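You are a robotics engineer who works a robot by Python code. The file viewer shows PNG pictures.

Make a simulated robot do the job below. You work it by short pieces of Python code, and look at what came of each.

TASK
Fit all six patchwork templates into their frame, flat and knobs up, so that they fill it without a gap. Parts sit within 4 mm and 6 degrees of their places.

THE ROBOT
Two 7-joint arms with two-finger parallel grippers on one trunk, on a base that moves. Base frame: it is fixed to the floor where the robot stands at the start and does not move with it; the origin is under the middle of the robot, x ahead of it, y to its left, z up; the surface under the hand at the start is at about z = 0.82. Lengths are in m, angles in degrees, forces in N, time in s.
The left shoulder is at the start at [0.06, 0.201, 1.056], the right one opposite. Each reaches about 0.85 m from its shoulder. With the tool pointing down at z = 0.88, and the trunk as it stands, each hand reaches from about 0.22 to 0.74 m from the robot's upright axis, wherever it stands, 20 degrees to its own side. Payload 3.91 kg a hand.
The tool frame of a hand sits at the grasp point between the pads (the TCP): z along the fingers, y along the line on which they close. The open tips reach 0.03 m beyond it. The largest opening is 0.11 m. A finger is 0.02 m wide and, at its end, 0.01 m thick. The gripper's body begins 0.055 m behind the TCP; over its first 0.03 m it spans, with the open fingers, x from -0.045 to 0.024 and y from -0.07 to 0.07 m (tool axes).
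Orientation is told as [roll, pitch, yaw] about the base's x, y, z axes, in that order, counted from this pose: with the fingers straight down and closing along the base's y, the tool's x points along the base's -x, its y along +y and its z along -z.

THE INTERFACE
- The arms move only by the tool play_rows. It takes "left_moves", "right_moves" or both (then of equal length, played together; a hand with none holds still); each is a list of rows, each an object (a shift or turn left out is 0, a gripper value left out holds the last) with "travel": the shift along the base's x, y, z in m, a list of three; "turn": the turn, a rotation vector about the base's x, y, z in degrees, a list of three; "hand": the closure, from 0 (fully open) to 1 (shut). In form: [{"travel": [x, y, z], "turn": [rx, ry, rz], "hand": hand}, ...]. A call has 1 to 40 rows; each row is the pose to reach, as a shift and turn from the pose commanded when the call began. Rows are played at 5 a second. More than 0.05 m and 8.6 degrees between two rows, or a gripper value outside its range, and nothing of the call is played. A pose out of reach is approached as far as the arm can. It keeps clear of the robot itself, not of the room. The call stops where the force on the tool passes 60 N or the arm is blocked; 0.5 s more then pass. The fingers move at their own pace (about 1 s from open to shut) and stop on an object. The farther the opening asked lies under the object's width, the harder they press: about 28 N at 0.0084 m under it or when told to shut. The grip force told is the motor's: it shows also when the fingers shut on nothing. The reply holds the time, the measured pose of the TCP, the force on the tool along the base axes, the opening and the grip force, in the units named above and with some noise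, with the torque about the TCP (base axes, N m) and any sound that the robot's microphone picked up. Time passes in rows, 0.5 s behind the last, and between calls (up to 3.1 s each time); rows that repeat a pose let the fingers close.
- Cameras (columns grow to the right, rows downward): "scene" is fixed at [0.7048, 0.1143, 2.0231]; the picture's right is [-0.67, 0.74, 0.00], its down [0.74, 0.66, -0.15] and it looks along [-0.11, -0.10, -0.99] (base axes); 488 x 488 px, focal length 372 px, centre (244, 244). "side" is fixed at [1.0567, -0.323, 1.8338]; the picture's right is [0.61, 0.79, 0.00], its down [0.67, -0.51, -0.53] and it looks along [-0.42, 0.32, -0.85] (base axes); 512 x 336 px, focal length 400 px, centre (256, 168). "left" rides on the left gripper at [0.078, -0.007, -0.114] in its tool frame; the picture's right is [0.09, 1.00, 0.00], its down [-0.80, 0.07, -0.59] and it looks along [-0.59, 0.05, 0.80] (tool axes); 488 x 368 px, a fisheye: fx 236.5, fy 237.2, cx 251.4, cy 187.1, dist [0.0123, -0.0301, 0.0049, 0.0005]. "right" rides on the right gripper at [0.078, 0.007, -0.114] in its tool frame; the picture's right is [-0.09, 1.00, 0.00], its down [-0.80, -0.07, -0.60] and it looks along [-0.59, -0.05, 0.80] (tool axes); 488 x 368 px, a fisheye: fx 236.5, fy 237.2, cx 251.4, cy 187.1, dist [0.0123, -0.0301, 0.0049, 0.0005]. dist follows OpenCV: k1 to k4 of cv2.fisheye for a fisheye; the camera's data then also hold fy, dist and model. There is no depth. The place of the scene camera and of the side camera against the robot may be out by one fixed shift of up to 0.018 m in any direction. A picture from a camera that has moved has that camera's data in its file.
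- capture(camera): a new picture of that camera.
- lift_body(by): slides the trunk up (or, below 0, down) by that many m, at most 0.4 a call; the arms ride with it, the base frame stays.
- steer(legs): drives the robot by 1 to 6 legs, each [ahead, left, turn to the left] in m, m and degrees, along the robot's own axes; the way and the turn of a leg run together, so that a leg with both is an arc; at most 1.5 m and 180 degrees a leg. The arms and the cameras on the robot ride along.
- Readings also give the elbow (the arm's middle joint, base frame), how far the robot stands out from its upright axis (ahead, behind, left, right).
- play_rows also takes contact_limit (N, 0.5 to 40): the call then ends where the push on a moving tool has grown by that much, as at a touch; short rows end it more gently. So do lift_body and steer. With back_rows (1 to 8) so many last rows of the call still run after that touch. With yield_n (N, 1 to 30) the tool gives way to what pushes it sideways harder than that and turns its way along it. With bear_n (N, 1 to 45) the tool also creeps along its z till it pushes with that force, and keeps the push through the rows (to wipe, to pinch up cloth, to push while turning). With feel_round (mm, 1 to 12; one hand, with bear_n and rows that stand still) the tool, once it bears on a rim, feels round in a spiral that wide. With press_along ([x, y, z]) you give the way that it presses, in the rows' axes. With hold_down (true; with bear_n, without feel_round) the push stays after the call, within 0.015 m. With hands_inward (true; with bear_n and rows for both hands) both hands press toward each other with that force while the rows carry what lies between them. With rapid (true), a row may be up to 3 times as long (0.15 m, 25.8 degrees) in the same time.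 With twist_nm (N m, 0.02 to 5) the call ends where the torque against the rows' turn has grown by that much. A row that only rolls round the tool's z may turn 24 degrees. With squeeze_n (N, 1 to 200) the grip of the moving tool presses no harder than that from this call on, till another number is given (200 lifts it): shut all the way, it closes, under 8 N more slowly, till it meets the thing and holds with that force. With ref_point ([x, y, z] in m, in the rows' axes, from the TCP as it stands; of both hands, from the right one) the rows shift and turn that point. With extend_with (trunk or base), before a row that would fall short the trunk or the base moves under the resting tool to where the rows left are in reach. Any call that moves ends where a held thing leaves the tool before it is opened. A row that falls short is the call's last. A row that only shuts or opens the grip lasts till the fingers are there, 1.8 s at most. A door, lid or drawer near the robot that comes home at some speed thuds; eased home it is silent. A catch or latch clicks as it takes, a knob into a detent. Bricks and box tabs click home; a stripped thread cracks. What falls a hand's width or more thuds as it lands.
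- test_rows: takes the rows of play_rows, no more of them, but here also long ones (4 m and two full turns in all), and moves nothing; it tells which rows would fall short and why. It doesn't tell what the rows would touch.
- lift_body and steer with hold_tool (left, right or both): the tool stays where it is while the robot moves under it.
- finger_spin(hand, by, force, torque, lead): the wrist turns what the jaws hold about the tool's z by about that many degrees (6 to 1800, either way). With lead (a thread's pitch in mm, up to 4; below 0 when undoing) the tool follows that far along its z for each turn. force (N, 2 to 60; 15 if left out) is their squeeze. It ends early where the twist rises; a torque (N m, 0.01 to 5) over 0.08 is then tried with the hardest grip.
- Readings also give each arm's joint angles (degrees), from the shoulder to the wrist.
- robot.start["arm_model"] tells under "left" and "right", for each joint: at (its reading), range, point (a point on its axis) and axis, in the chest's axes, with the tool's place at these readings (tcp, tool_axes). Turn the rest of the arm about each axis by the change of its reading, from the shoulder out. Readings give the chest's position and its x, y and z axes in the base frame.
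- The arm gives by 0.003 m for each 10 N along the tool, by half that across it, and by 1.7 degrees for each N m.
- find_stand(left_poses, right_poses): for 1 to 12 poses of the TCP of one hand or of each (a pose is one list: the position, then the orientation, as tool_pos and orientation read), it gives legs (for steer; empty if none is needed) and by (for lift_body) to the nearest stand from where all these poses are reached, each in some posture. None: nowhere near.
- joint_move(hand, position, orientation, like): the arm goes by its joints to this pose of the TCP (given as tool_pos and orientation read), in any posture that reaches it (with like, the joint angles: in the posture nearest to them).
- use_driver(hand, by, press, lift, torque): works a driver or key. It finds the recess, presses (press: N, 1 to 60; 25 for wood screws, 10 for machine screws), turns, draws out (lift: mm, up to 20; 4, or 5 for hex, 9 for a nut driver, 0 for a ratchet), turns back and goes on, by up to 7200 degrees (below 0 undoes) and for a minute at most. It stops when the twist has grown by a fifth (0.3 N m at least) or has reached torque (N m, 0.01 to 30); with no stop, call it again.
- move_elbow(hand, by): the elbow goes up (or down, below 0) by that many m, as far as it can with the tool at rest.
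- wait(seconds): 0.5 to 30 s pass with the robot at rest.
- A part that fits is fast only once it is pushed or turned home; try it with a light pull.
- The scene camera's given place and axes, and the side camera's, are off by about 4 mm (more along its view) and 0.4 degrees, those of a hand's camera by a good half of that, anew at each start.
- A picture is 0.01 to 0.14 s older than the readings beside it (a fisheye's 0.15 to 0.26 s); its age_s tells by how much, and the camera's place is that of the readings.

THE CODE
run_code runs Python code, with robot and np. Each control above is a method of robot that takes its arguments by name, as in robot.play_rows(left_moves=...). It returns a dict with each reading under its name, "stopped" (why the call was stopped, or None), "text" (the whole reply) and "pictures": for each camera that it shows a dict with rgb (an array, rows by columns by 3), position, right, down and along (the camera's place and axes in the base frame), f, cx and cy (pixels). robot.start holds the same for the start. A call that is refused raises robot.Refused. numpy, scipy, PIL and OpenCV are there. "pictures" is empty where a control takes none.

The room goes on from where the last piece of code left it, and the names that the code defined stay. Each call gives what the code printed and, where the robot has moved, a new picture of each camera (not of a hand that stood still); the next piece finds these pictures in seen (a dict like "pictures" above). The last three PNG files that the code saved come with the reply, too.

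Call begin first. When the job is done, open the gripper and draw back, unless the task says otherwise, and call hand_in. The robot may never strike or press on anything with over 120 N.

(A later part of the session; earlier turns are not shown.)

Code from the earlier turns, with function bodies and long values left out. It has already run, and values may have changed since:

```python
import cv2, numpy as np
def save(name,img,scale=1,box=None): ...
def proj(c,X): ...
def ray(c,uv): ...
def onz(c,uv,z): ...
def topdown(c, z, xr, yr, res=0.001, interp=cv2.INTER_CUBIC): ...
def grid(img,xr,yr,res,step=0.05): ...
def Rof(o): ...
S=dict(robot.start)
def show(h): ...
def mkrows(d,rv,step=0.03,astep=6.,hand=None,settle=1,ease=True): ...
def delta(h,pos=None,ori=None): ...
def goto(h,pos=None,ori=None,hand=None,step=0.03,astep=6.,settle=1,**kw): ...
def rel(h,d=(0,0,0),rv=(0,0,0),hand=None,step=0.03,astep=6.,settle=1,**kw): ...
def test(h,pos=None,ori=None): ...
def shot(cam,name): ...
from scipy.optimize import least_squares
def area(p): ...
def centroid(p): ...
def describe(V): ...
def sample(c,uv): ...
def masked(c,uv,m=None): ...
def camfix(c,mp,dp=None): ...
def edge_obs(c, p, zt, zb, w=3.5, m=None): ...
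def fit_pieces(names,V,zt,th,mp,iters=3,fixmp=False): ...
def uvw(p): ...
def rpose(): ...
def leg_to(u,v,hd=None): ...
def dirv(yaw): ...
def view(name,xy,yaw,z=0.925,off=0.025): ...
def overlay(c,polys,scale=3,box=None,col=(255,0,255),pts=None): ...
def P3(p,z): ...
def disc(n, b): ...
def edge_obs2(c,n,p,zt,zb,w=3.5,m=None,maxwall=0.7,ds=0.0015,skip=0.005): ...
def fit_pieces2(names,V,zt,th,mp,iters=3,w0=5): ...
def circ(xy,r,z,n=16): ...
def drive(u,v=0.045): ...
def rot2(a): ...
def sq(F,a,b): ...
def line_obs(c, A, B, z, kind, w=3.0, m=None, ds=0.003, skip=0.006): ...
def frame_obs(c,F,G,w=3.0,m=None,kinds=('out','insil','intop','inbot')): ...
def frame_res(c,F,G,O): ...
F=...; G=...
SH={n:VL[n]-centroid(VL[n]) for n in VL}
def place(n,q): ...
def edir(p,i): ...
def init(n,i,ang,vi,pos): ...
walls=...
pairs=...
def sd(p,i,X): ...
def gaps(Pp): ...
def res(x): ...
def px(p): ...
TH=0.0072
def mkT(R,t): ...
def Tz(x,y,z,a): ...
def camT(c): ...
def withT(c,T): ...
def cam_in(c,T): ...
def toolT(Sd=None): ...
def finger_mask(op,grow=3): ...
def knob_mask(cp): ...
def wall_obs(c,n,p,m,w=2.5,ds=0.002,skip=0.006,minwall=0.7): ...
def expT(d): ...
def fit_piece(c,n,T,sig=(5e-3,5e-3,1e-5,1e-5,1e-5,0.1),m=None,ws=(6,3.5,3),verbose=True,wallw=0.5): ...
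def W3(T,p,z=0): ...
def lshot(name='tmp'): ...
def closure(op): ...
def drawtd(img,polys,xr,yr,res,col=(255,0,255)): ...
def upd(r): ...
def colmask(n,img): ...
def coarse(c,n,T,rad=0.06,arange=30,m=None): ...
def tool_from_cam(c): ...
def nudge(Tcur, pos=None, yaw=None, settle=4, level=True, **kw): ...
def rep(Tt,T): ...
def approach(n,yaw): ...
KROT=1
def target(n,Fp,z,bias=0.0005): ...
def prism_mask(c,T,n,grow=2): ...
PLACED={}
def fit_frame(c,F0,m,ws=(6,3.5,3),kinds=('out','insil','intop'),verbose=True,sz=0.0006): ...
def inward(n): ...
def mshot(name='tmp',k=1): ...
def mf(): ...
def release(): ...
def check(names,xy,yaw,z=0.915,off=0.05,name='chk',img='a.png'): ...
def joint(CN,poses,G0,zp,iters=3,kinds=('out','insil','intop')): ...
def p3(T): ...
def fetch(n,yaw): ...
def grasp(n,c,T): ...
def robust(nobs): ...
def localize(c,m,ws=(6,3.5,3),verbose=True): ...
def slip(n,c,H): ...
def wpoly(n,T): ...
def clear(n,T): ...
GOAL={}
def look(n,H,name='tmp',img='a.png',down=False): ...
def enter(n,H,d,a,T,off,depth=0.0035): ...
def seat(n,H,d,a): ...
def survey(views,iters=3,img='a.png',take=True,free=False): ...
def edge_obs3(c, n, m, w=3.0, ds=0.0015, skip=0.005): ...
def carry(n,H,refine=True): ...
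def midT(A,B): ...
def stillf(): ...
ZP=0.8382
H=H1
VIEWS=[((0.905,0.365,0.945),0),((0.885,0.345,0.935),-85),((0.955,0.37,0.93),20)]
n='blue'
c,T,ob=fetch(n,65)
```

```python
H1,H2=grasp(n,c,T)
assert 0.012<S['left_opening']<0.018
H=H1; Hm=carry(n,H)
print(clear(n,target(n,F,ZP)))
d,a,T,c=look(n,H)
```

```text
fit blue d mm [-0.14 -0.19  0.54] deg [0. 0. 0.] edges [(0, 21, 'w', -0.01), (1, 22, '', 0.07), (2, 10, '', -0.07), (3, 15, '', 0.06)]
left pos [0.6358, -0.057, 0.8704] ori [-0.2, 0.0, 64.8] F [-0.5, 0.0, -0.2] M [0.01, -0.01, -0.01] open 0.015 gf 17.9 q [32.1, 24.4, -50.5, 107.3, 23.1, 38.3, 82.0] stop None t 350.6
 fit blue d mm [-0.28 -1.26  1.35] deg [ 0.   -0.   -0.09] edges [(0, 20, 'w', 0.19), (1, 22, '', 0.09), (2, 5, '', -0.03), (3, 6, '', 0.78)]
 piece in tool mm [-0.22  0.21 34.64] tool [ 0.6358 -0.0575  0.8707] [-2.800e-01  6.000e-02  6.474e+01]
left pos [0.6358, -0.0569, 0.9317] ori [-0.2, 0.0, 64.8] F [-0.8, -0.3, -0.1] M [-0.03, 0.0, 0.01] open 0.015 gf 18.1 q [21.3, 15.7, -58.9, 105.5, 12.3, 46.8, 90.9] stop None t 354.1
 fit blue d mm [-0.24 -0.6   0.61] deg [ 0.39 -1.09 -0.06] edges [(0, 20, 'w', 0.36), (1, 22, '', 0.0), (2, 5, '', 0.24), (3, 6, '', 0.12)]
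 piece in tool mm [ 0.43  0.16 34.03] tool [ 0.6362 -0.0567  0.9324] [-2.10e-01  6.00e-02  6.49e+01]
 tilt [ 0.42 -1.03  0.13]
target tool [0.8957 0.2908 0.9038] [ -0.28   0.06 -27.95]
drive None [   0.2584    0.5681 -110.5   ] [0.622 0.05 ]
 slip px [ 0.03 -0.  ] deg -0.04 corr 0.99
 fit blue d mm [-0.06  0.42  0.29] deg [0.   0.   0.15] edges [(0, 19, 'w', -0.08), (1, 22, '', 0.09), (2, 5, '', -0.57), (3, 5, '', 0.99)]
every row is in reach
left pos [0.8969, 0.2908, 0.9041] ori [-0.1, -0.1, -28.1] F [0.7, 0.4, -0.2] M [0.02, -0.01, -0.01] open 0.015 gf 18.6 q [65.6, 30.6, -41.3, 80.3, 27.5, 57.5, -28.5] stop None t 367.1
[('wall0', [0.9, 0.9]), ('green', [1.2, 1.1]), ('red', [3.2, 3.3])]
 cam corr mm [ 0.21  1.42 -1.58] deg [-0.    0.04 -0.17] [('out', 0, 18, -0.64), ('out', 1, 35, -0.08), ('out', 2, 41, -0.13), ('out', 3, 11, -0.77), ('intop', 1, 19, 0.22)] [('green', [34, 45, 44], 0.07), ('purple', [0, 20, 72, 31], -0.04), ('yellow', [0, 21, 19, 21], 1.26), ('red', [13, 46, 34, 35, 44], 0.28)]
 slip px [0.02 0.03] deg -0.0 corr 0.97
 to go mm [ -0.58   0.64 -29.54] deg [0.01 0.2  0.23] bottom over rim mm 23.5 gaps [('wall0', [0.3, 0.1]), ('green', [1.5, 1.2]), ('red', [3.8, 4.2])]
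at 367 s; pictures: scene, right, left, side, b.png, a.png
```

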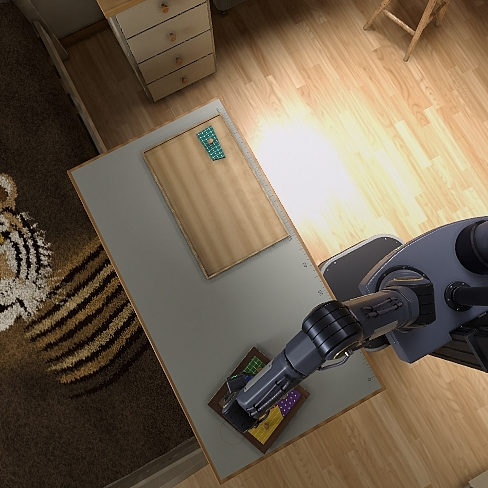

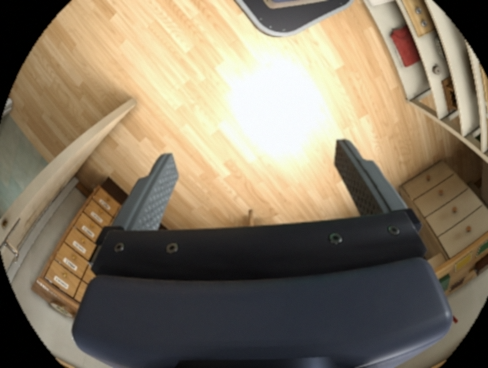

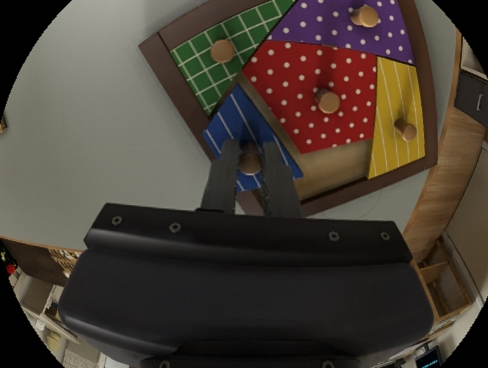

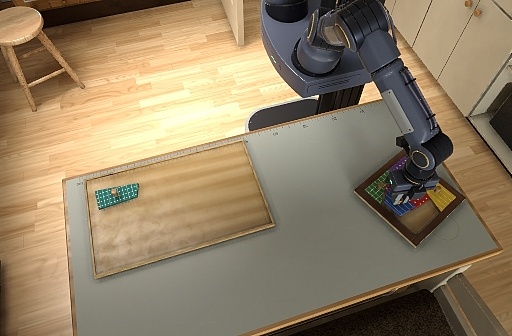

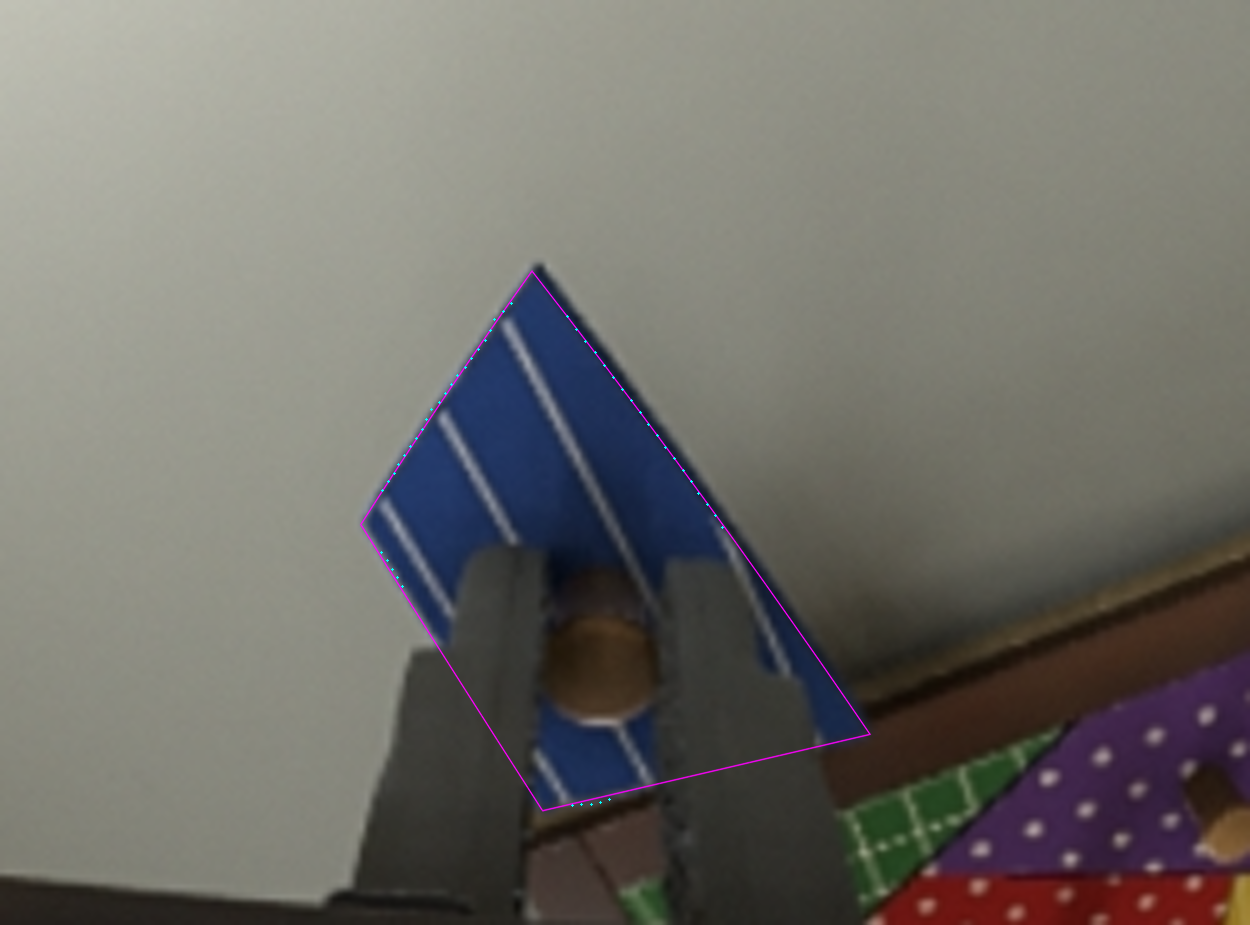

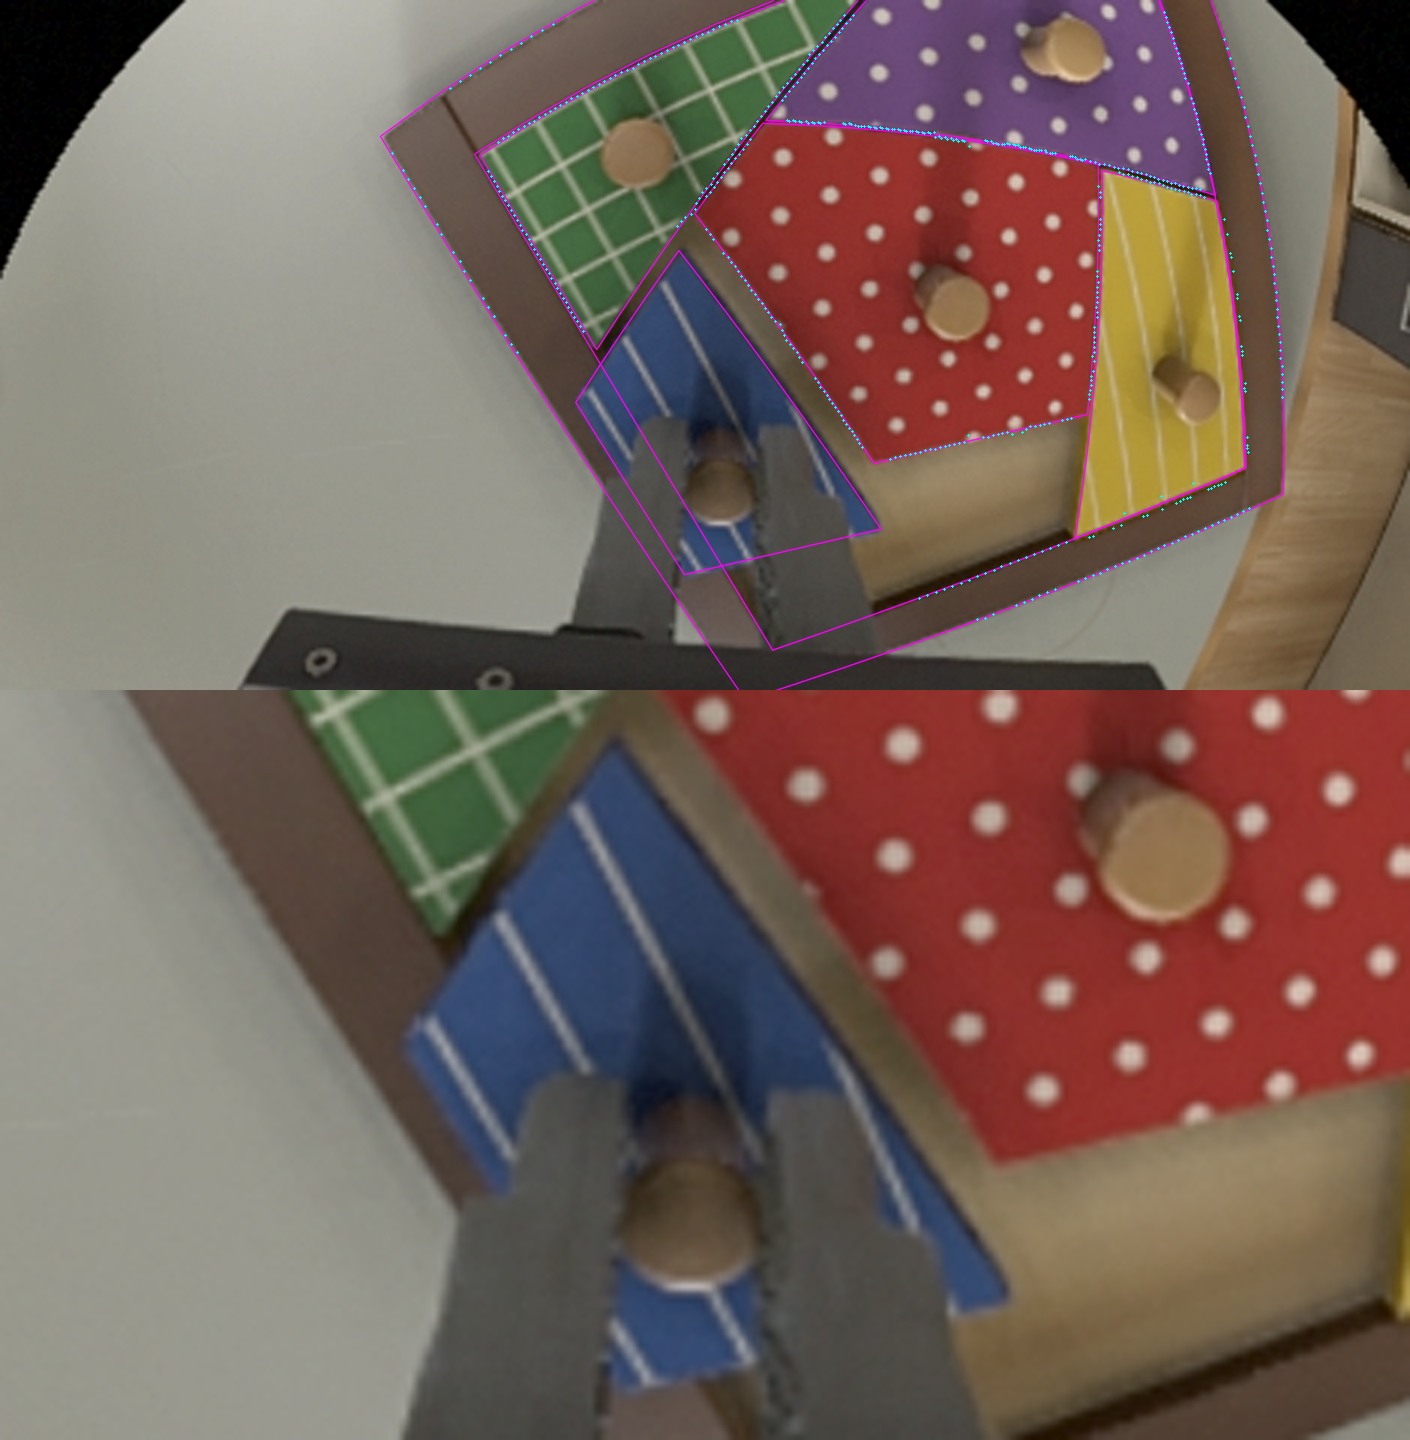

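```python
_eo2=edge_obs2
def localize(c,m,ws=(6,3.5,3),verbose=True):
    x=np.zeros(6); z6=np.zeros(6)
    for w in ws:
        cc=camfix(c,z6,x); m1=m.copy()
        for k,Tk in PLACED.items(): m1|=knob_mask(cam_in(cc,Tk))
        m2=m1.copy()
        for k,Tk in PLACED.items(): m2|=prism_mask(cc,Tk,k,0)
        O=frame_obs(cc,F,G,w,m1,('out',))+frame_obs(cc,F,G,w,m2,('insil','intop')); OP=[]
        for k,Tk in PLACED.items():
            ob=edge_obs3(cam_in(cc,Tk),k,m1,w=min(w,4))
            if len(ob)>5: OP.append((k,np.array([o[0] for o in ob]),np.array([o[2] for o in ob])))
        def r0(x):
            cc=camfix(c,z6,x); R=frame_res(cc,F,G,O)
            for k,ei,uv in OP:
                cp=cam_in(cc,PLACED[k]); p=SH[k]; A=p[ei]; e=np.roll(p,-1,0)[ei]-A; e/=np.linalg.norm(e,axis=1)[:,None]
                X=onz(cp,uv,0); R.append(((X[:,0]-A[:,0])*e[:,1]-(X[:,1]-A[:,1])*e[:,0])/(np.linalg.norm(X-cp['position'],axis=1)/236))
            return R
        wt=np.concatenate([np.full(len(o[2]),1 if o[0]=='out' else 0.6) for o in O]+[np.full(len(o[1]),0.6) for o in OP])
        x=least_squares(lambda x:np.r_[np.concatenate(r0(x))*wt/0.3,3*x/[0.003,0.003,0.001,0.0012,0.0012,0.01]],x,loss=robust(len(wt)),x_scale=1e-3).x
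    R=r0(x)
    if verbose: print(' cam corr mm',(x[:3]*1000).round(2),'deg',np.degrees(x[3:]).round(2),[(o[0],o[1],len(r),round(float(np.median(r)),2)) for o,r in zip(O,R)],[(o[0],np.bincount(o[1]).tolist(),round(float(np.median(r)),2)) for o,r in zip(OP,R[len(O):])])
    return camfix(c,z6,x),[u for o in O for u in o[2]]+[u for o in OP for u in o[2]]
d,a,T,c=enter(n,H,d,a,T,np.array([0.006,0.0022]),depth=0.004)
assert T[2,3]-TH-G[4]<-0.002
Tg=target(n,F,ZP); Tg[:2,3]+=[-0.0012,0.0009]; GOAL[n]=Tg; print(clear(n,Tg))
d=Tg[:3,3]-T[:3,3]
rel('left',(d[0],d[1],0),a,step=0.001,settle=3,contact_limit=2.5); stillf()
d,a,T,c=look(n,H,n+'_in')
```

```text
cam corr mm [ 0.23 -0.24 -0.23] deg [-0.01  0.04  0.11] [('out', 0, 12, -0.28), ('out', 1, 31, -0.01), ('out', 2, 33, -0.05), ('intop', 1, 18, 0.27)] [('green', [0, 34, 29], -0.23), ('purple', [0, 13, 67, 26], 0.01), ('yellow', [0, 20, 5, 19], 0.26), ('red', [10, 2, 30, 37, 43], 0.11)]
 slip px [0.02 0.01] deg -0.01 corr 0.97
 to go mm [-6.61 -1.8  -8.03] deg [-0.02  0.25  0.05] bottom over rim mm 2.0 gaps [('wall0', [2.4, 2.3]), ('green', [7.8, 7.6]), ('red', [2.9, 3.0])]
[-0.15, -0.03, -0.14]
 cam corr mm [ 0.53 -0.62  0.28] deg [-0.01  0.04 -0.04] [('out', 0, 16, -0.2), ('out', 1, 24, -0.03), ('out', 2, 32, -0.02), ('out', 3, 7, -1.02), ('intop', 1, 14, 0.38)] [('green', [0, 38, 30], -0.22), ('purple', [0, 13, 70, 24], 0.02), ('yellow', [0, 24, 4, 19], 0.2), ('red', [10, 0, 30, 37, 43], 0.1)]
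 slip px [0.02 0.05] deg -0.01 corr 0.96
 to go mm [-5.84 -2.23 -2.31] deg [ 0.28 -0.23 -0.42] bottom over rim mm -3.7 gaps [('wall0', [2.6, 3.0]), ('green', [7.1, 7.3]), ('red', [2.7, 2.2])]
[('wall0', [1.8, 1.8]), ('green', [0.6, 0.5]), ('red', [2.1, 2.2])]
force [-0.07, -0.07, -0.3] moment [0.0, -0.05, 0.0]
 cam corr mm [ 0.67 -1.34 -1.02] deg [-0.05  0.07  0.01] [('out', 0, 18, -0.2), ('out', 1, 24, 0.06), ('out', 2, 33, 0.02), ('out', 3, 11, -0.85), ('intop', 1, 11, 0.32)] [('green', [0, 20, 37], -0.03), ('purple', [0, 18, 69, 27], 0.15), ('yellow', [0, 24, 1, 19], 0.19), ('red', [10, 0, 30, 37, 43], 0.13)]
 slip px [0.04 0.06] deg -0.01 corr 0.97
 to go mm [-0.4  -0.36 -2.87] deg [-0.17  0.02  0.16] bottom over rim mm -3.1 gaps [('wall0', [2.2, 2.1]), ('green', [1.3, 1.0]), ('red', [1.7, 2.0])]
at 376 s; pictures: scene, left, side, a.png
```

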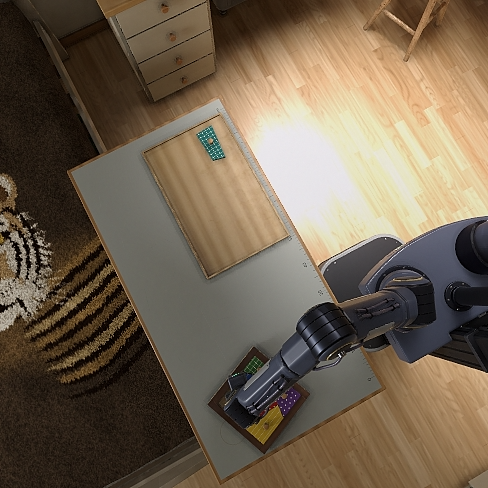

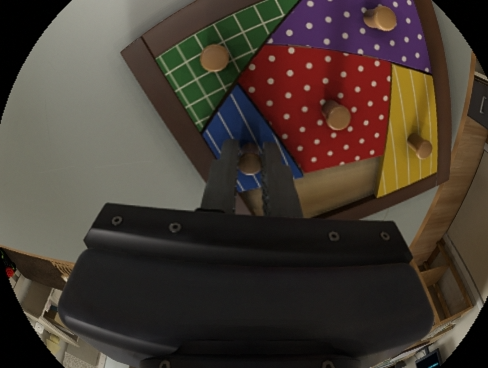

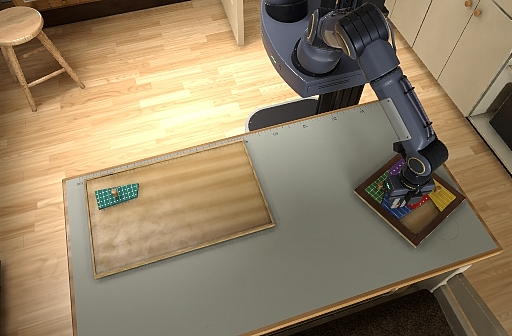

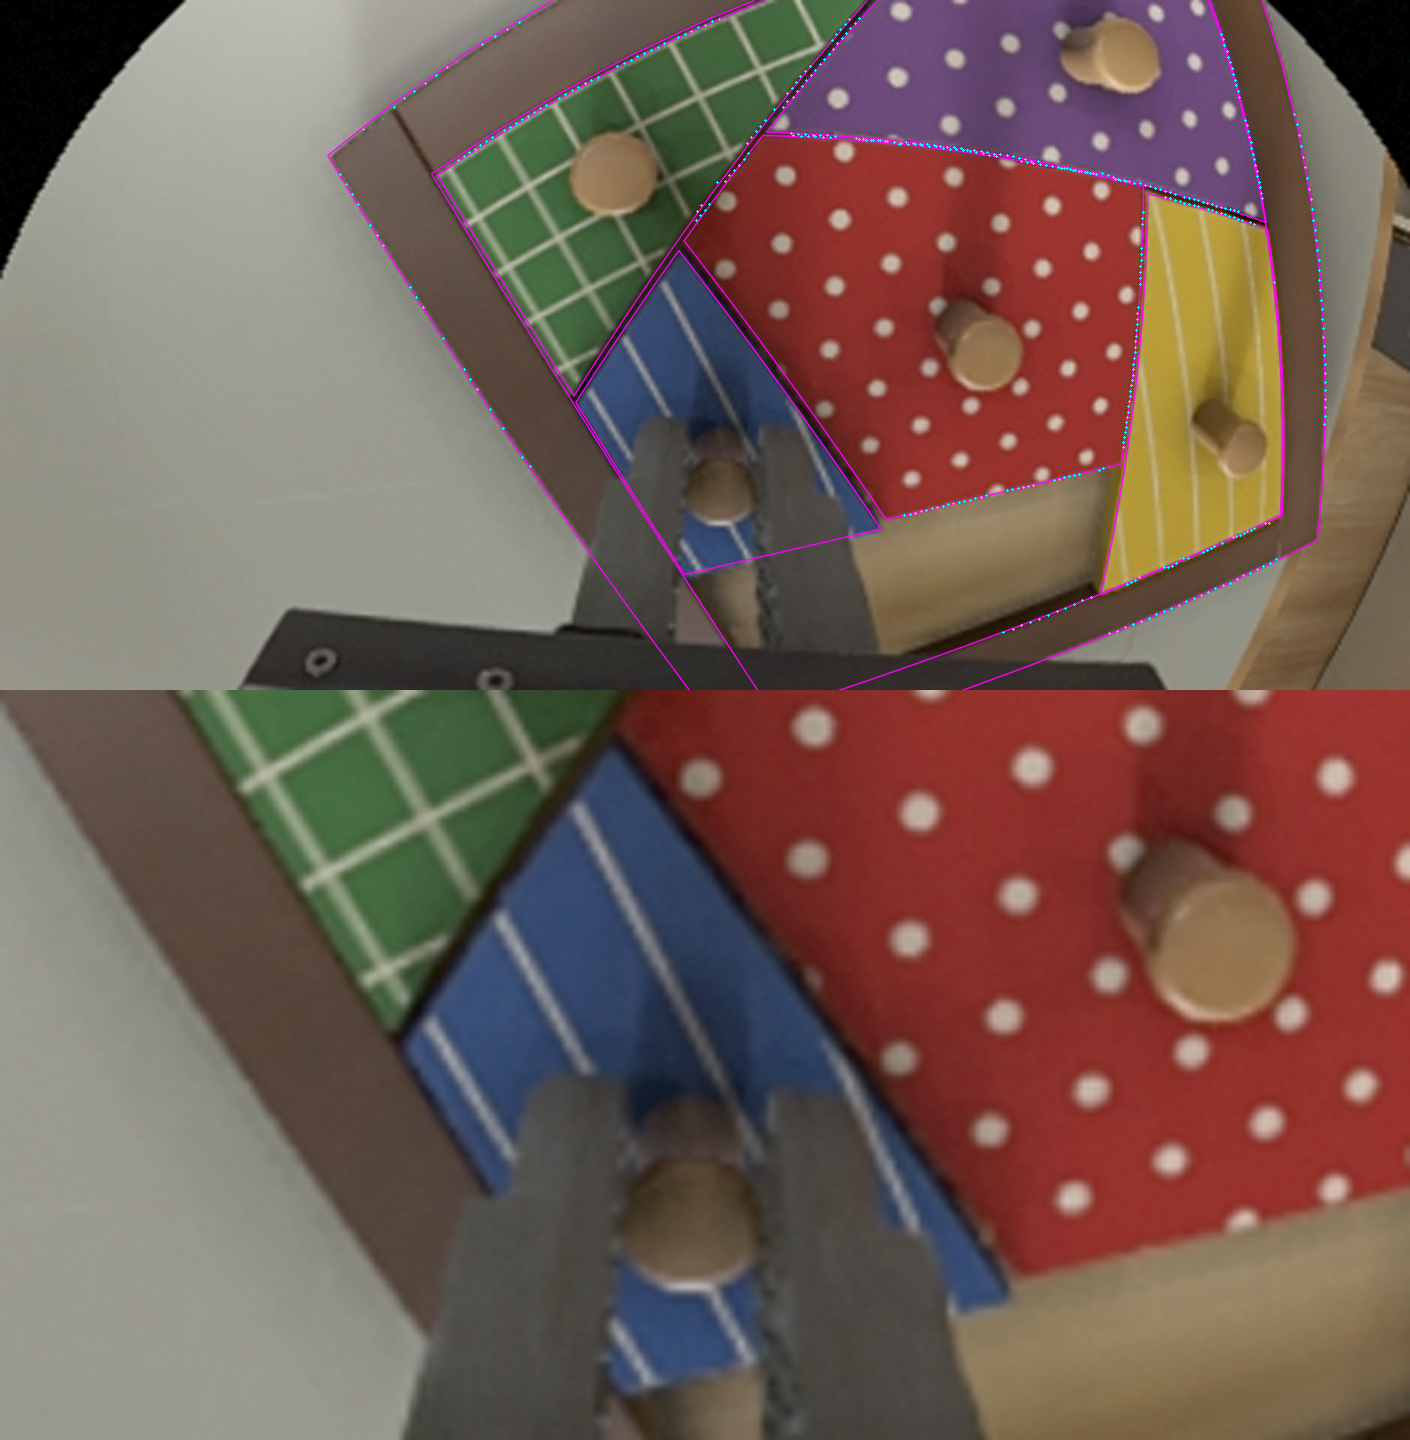

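```python
r=rel('left',(-0.0005,-0.0002,-0.007),step=0.001,settle=0,contact_limit=2.5); stillf()
d,a,T,c=look(n,H,n+'_down',down=True,img=None)
rel('left',(-0.0009,0,0.0002),step=0.0003,settle=3,contact_limit=2.5); stillf()
d,a,T,c=look(n,H,n+'_down',down=True)
```

```text
STOPPED stopped in row 6 (left hand): the force on the tool changed by as much as was asked; the commanded pose now lies on the row's line, as far along as the tool got
force [-0.36, -0.33, -0.18] moment [0.0, 0.0, -0.01]
 cam corr mm [1.02 0.48 0.44] deg [-0.01  0.01  0.08] [('out', 0, 17, -0.11), ('out', 1, 23, -0.09), ('out', 2, 32, -0.06), ('out', 3, 9, -0.83), ('intop', 1, 9, 0.1)] [('green', [0, 27, 38], -0.11), ('purple', [0, 0, 68, 26], 0.07), ('yellow', [0, 16, 5, 19], 0.31), ('red', [5, 0, 30, 37, 43], 0.09)]
 slip px [0.04 0.1 ] deg -0.01 corr 0.96
 top over ZP mm 0.28
 to go mm [ 0.26 -0.4   0.  ] deg [-0.12 -0.04  0.14] bottom over rim mm -6.0 gaps [('wall0', [2.3, 2.2]), ('green', [0.7, 0.5]), ('red', [1.5, 1.8])]
force [-0.18, 0.07, 0.06] moment [-0.02, 0.01, -0.06]
 cam corr mm [ 0.14 -0.42  0.47] deg [-0.02  0.03 -0.09] [('out', 0, 11, -0.2), ('out', 1, 19, 0.01), ('out', 2, 32, -0.01), ('out', 3, 10, -0.81), ('intop', 1, 8, 0.17)] [('green', [0, 25, 37], -0.06), ('purple', [0, 0, 69, 27], 0.08), ('yellow', [0, 14, 5, 19], 0.34), ('red', [0, 0, 30, 37, 43], 0.05)]
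 slip px [0.04 0.11] deg -0.02 corr 0.97
 top over ZP mm 0.31
 to go mm [ 0.99 -0.    0.  ] deg [-0.16 -0.02  0.15] bottom over rim mm -6.0 gaps [('wall0', [2.0, 1.8]), ('green', [-0.1, -0.3]), ('red', [1.7, 2.1])]
at 380 s; pictures: scene, side, a.png
```

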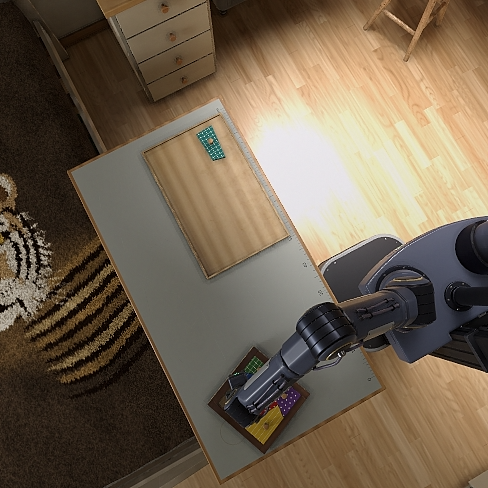

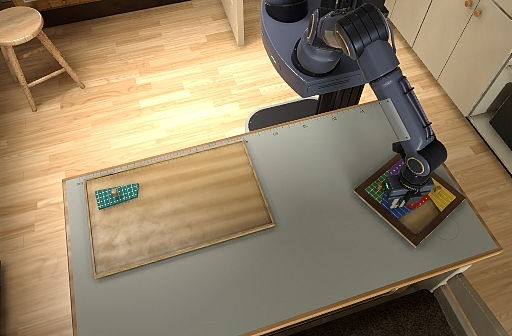

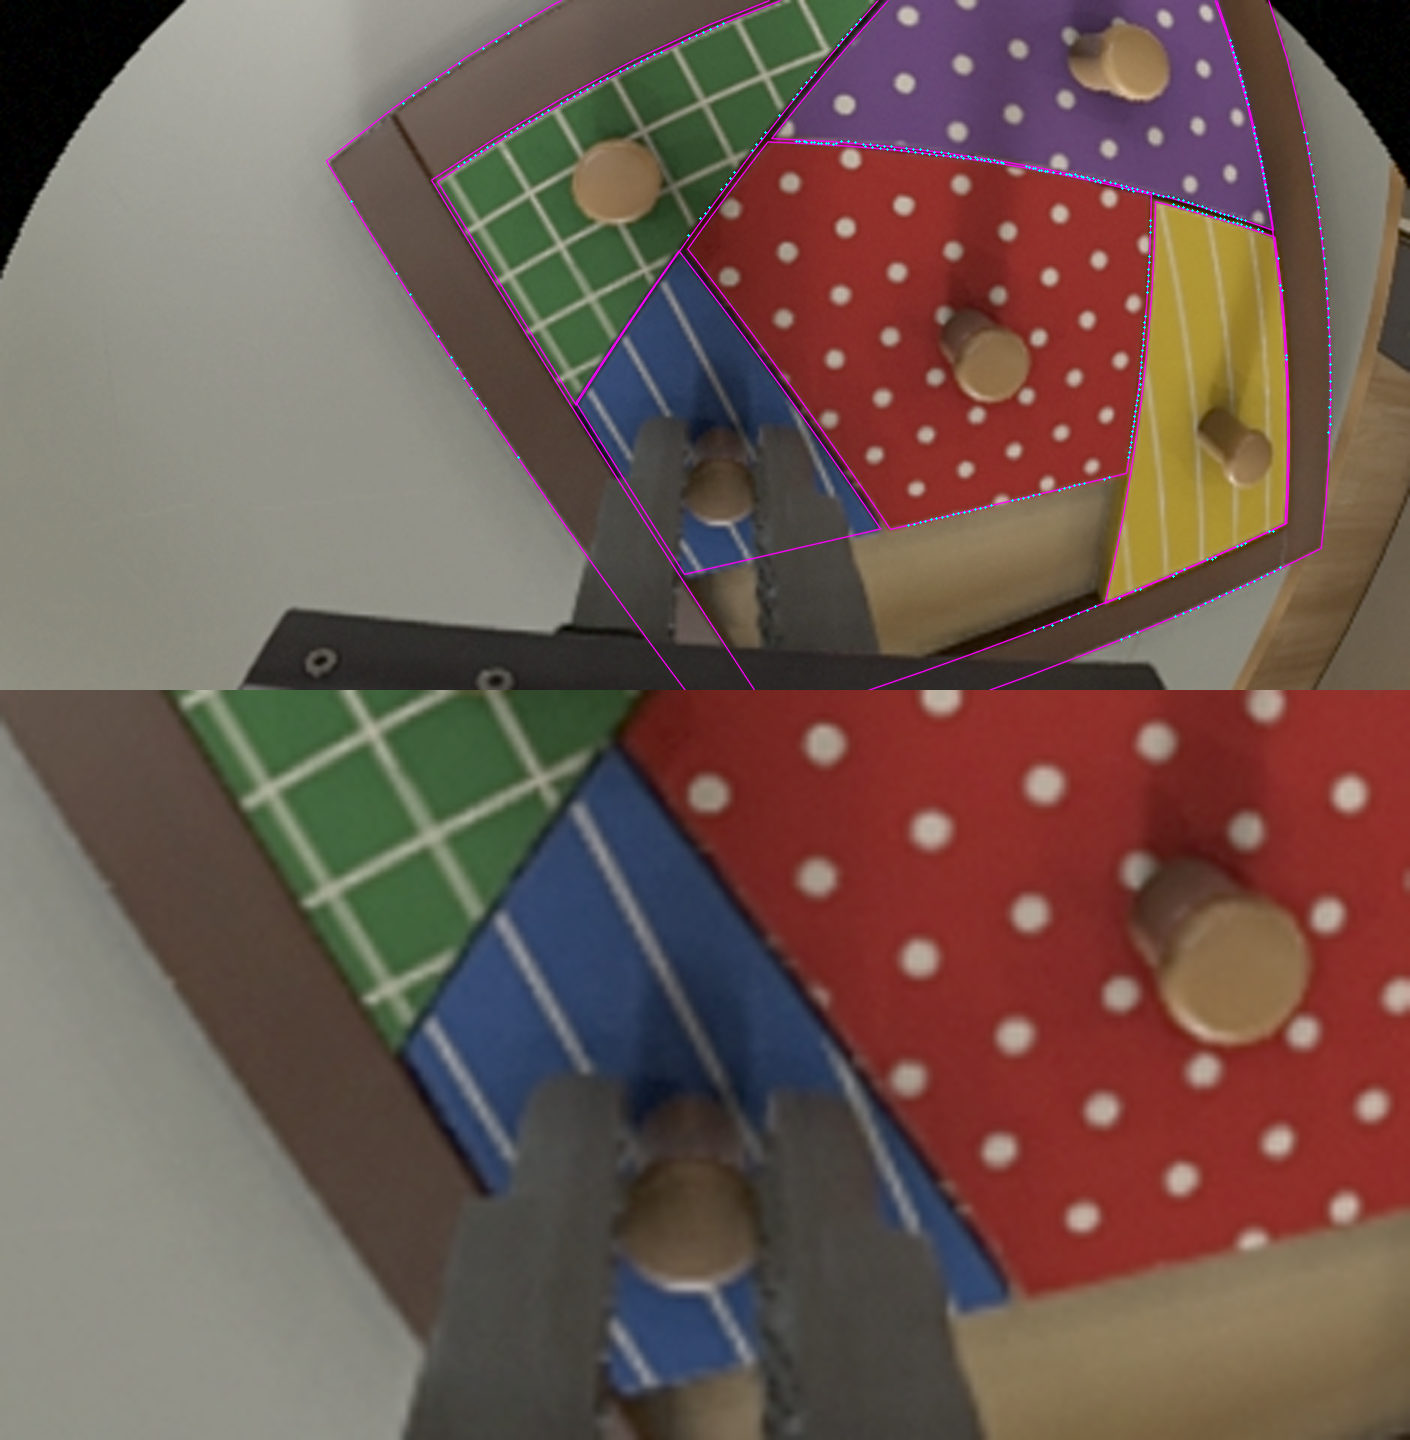

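```python
release(); PLACED[n]=Tz(T[0,3],T[1,3],ZP,p3(T)[2])
VIEWS=[((0.905,0.355,0.945),0),((0.93,0.325,0.93),-85),((0.975,0.33,0.93),0)]
for p,yw in VIEWS: print(test('left',p,[0,0,yw]))
cs=survey(VIEWS)
print(clear('teal',target('teal',F,ZP)))
def best_goal(n):
    T0=target(n,F,ZP,0); q0=p3(T0)
    def gl(q):
        T=Tz(q[0],q[1],ZP,q[2]); Pp={k:wpoly(k,Tk) for k,Tk in PLACED.items()}; Pp[n]=wpoly(n,T); W=sq(F,G[2],G[3]); out=[]
        for a,i,k in walls:
            if a==n: out+=list(-sd(W,(k+KROT)%4,Pp[n][[i,(i+1)%len(Pp[n])]])*1000-0.7)
        for a,i,b,k in pairs:
            if n in(a,b): out+=list(sd(Pp[b],k,Pp[a][[i,(i+1)%len(Pp[a])]])*1000-0.4)
        return np.array(out)
    q=least_squares(lambda q:np.exp(-gl(q)),q0,x_scale=1e-3).x
    T=Tz(q[0],q[1],ZP,q[2]); print('goal',((q-q0)*[1000,1000,57.3]).round(2),clear(n,T)); return T
GOAL['teal']=best_goal('teal')
```

```text
left pos [0.8938, 0.2915, 0.8739] ori [0.0, 0.2, -28.0] F [-0.2, 0.4, -0.4] M [-0.01, 0.01, 0.0] open 0.0337 gf 0.1 q [67.1, 33.3, -39.7, 81.4, 29.2, 54.3, -29.8] stop None t 382.4
every row is in reach
every row is in reach
every row is in reach
n 1527 med 0.163
green off mm [0.39 0.2 ] deg -0.05 [0, 44, 90] [('wall3', [1.3, 1.2]), ('wall0', [1.1, 1.0]), ('purple', [1.6, 1.5]), ('red', [1.3, 1.3]), ('blue', [1.2, 1.0])]
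purple off mm [0.19 0.25] deg -0.15 [69, 56, 66, 65] [('wall2', [0.8, 0.6]), ('wall3', [1.2, 1.0]), ('yellow', [1.8, 1.9]), ('red', [0.6, 0.8]), ('green', [1.6, 1.5])]
yellow off mm [-0.14  0.18] deg 0.01 [44, 87, 31, 45] [('wall1', [1.0, 1.0]), ('wall2', [0.7, 0.7]), ('red', [1.3, 1.3]), ('purple', [1.8, 1.9])]
red off mm [-0.95  1.02] deg -0.01 [19, 118, 90, 105, 96] [('yellow', [1.3, 1.3]), ('purple', [0.6, 0.8]), ('green', [1.3, 1.3]), ('blue', [1.3, 1.6])]
blue off mm [-1.17  1.31] deg -0.2 [23, 18, 30, 59] [('wall0', [2.3, 2.1]), ('green', [1.2, 1.0]), ('red', [1.3, 1.6])]
[('wall1', [0.9, 0.9]), ('wall0', [0.9, 0.9]), ('yellow', [2.4, 2.4]), ('blue', [3.2, 3.0]), ('red', [3.0, 3.0])]
goal [-0.56  0.53 -0.  ] [('wall1', [1.9, 1.9]), ('wall0', [1.9, 1.9]), ('yellow', [1.7, 1.7]), ('blue', [2.0, 1.8]), ('red', [1.8, 1.8])]
at 396 s; pictures: scene, left, side, a.png
```

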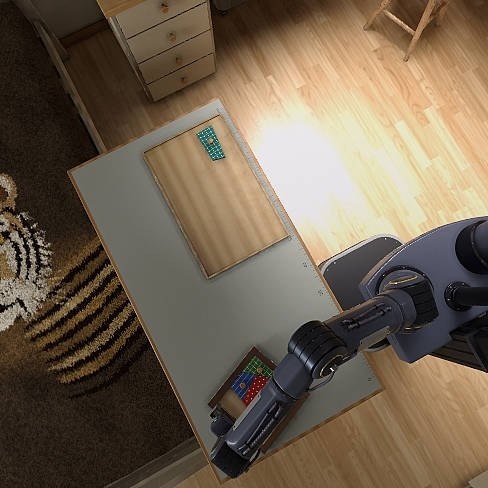

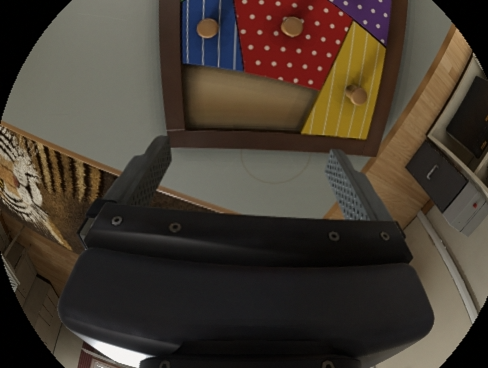

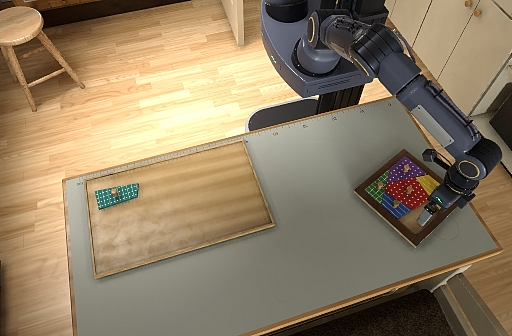

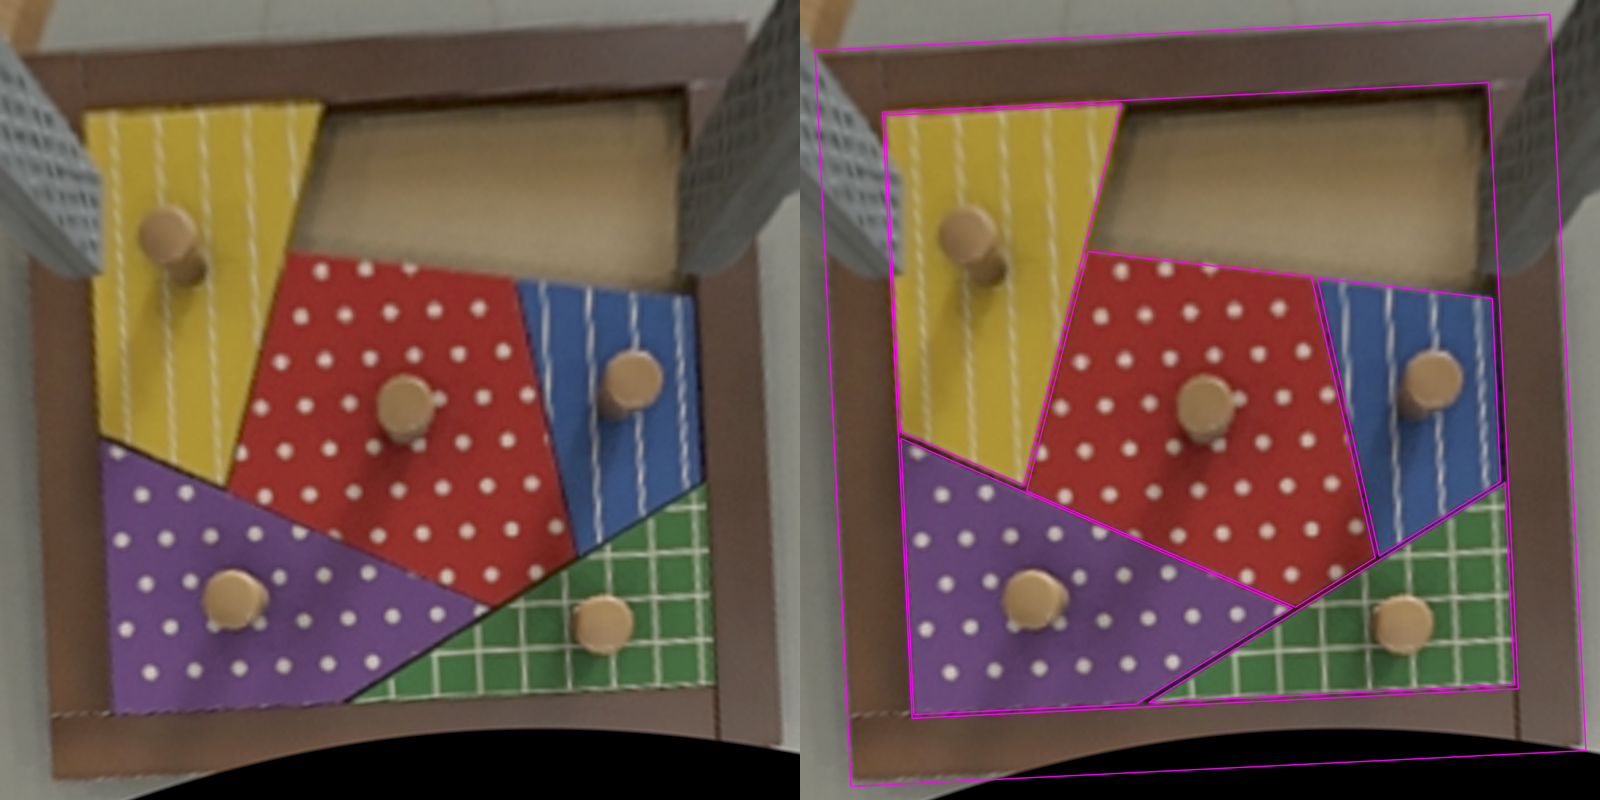

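```python
n='teal'
c,T,ob=fetch(n,-18)
```

```text
drive None [   0.1509    0.2945 -109.5   ] [0.328 0.042]
every row is in reach
left pos [0.3947, -0.3039, 0.9189] ori [0.0, -0.1, -17.9] F [-0.6, -0.3, -0.1] M [-0.03, 0.01, -0.01] open 0.0402 gf 0.1 q [1.4, 36.8, -34.8, 84.9, 3.0, 53.4, 61.4] stop None t 407.1
 coarse teal score 0.71 shift mm 0.0 1.0 deg 0.0
 fit teal d mm [-0.19  0.22 -0.  ] deg [-0.   -0.    0.03] edges [(0, 55, 'w', 0.19), (1, 34, '', -0.05), (2, 29, '', 0.19), (3, 23, '', -0.07)]
 coarse teal score 0.59 shift mm 1.0 1.0 deg 0.0
 fit teal d mm [-0.99 -0.65 -0.  ] deg [-0.   -0.    0.16] edges [(0, 55, 'w', -0.02), (1, 30, '', -0.23), (2, 26, '', 0.08), (3, 21, '', -0.77)]
 piece in tool mm [ 0.33 -0.61 61.45] tool [ 0.3948 -0.3009  0.8962] [  0.2    0.27 -17.95]
 fit teal d mm [-0.97 -2.41  0.  ] deg [-0.   -0.   -0.11] edges [(0, 55, 'w', 0.2), (1, 25, '', 0.07), (2, 20, '', 0.48), (3, 19, '', 0.12)]
 piece in tool mm [ 0.44  0.3  36.32] tool [ 0.3934 -0.3038  0.871 ] [ -0.04  -0.09 -18.41]
left pos [0.3941, -0.3022, 0.8701] ori [-0.1, -0.2, -18.5] F [-0.2, -0.4, -0.6] M [-0.02, 0.02, -0.02] open 0.0402 gf 0.0 q [4.6, 41.6, -33.0, 86.2, 4.8, 47.1, 59.7] stop None t 411.2
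at 411 s; pictures: scene, right, left, side, a.png
```

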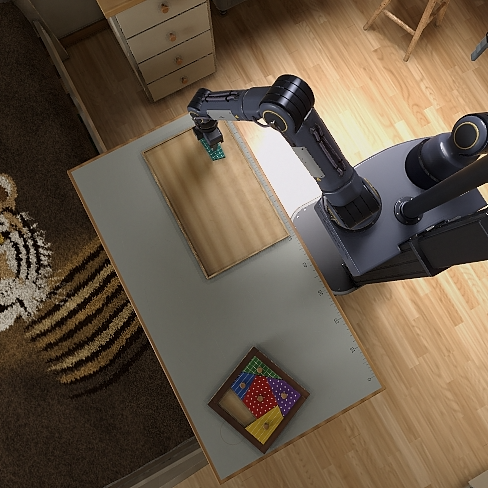

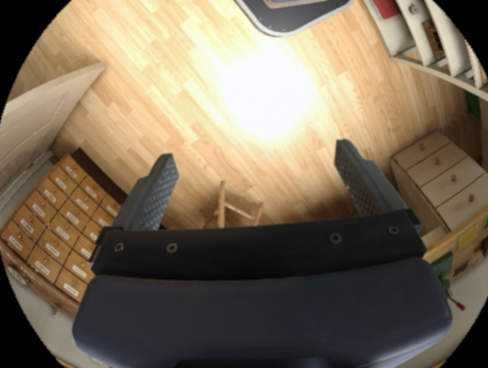

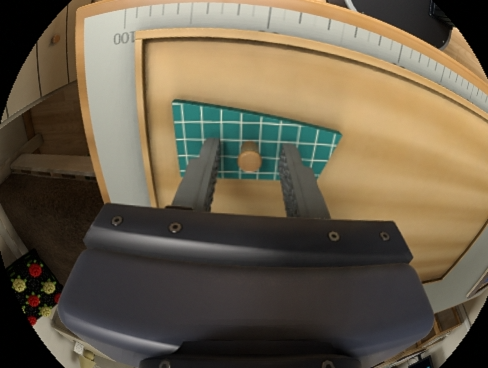

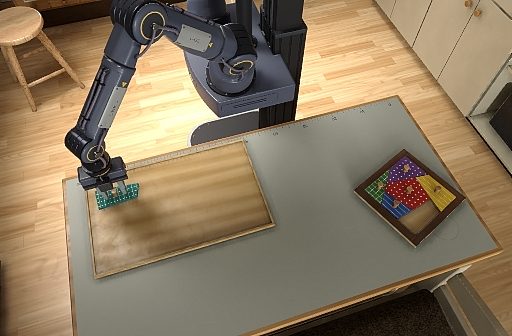

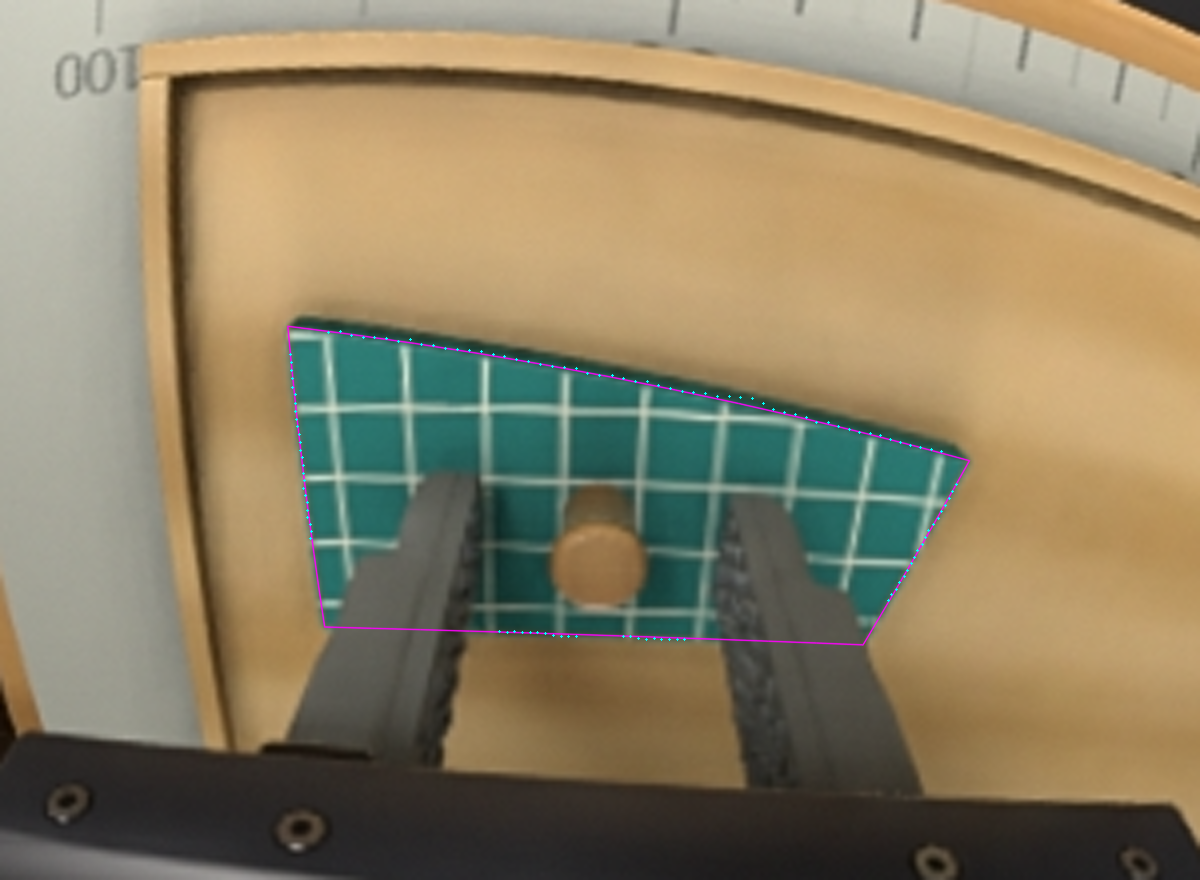

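```python
H1,H2=grasp(n,c,T)
assert 0.012<S['left_opening']<0.018
H=H1; Hm=carry(n,H)
d,a,T,c=look(n,H)
```

```text
fit teal d mm [-0.09  0.03  0.17] deg [-0.   -0.    0.02] edges [(0, 55, 'w', 0.19), (1, 25, '', -0.0), (2, 20, '', 0.4), (3, 19, '', -0.05)]
left pos [0.3938, -0.3004, 0.8696] ori [-0.2, 0.1, -17.9] F [-0.8, -0.1, 3.5] M [-0.03, 0.06, 0.02] open 0.0145 gf 16.3 q [4.9, 41.6, -32.8, 86.3, 5.1, 46.9, 59.7] stop None t 414.1
 fit teal d mm [2.78 2.32 0.01] deg [-0.   -0.    0.44] edges [(0, 55, 'w', 0.1), (1, 34, '', -0.02), (2, 7, '', 0.58), (3, 23, '', -0.01)]
 piece in tool mm [-0.55  0.66 34.63] tool [ 0.3953 -0.3016  0.8694] [ -0.04   0.11 -18.02]
left pos [0.3937, -0.3024, 0.9311] ori [-0.1, 0.1, -17.9] F [0.3, 0.1, -0.2] M [0.01, 0.01, -0.01] open 0.0145 gf 17.1 q [0.7, 35.5, -35.1, 84.4, 2.6, 55.2, 61.7] stop None t 417.5
 fit teal d mm [-0.82  0.3   0.5 ] deg [-0.49 -0.99  0.21] edges [(0, 55, 'w', -0.04), (1, 34, '', -0.01), (2, 10, '', 0.42), (3, 23, '', 0.0)]
 piece in tool mm [ 0.32  0.68 34.13] tool [ 0.3933 -0.3026  0.9316] [ -0.02   0.16 -18.02]
 tilt [-0.46 -0.95  0.73]
target tool [0.9594 0.3224 0.9038] [-0.04  0.11 -0.23]
drive None [   0.2536    0.5623 -109.8   ] [0.615 0.047]
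 slip px [-0.    0.01] deg -0.04 corr 1.0
 fit teal d mm [ 0.11 -0.03  0.18] deg [-0.   -0.    0.03] edges [(0, 41, 'w', 0.03), (1, 34, '', 0.0), (2, 7, '', 0.22), (3, 21, '', -0.06)]
every row is in reach
left pos [0.9587, 0.3221, 0.9038] ori [-0.1, 0.2, 0.1] F [-0.3, -0.1, -0.8] M [0.01, -0.02, -0.02] open 0.0145 gf 16.9 q [75.0, 39.1, -44.2, 65.7, 35.3, 66.7, -7.1] stop None t 432.4
 cam corr mm [ 1.59 -0.38  0.68] deg [ 0.  -0.  -0.1] [('out', 0, 19, -0.37), ('out', 1, 20, 0.03), ('out', 2, 46, -0.08)] [('purple', [0, 0, 0, 31], 0.02), ('yellow', [0, 26, 20, 18], 0.17), ('red', [0, 42, 32, 35, 25], 0.26), ('blue', [36, 8, 30, 22], 0.14)]
 slip px [0.01 0.  ] deg -0.07 corr 0.99
 to go mm [ -0.72   0.87 -29.43] deg [ 0.09 -0.05 -0.23] bottom over rim mm 23.4 gaps [('wall1', [1.0, 1.4]), ('wall0', [0.9, 1.1]), ('yellow', [2.4, 2.5]), ('blue', [3.1, 2.7]), ('red', [2.6, 2.3])]
at 432 s; pictures: scene, right, left, side, b.png, a.png
```

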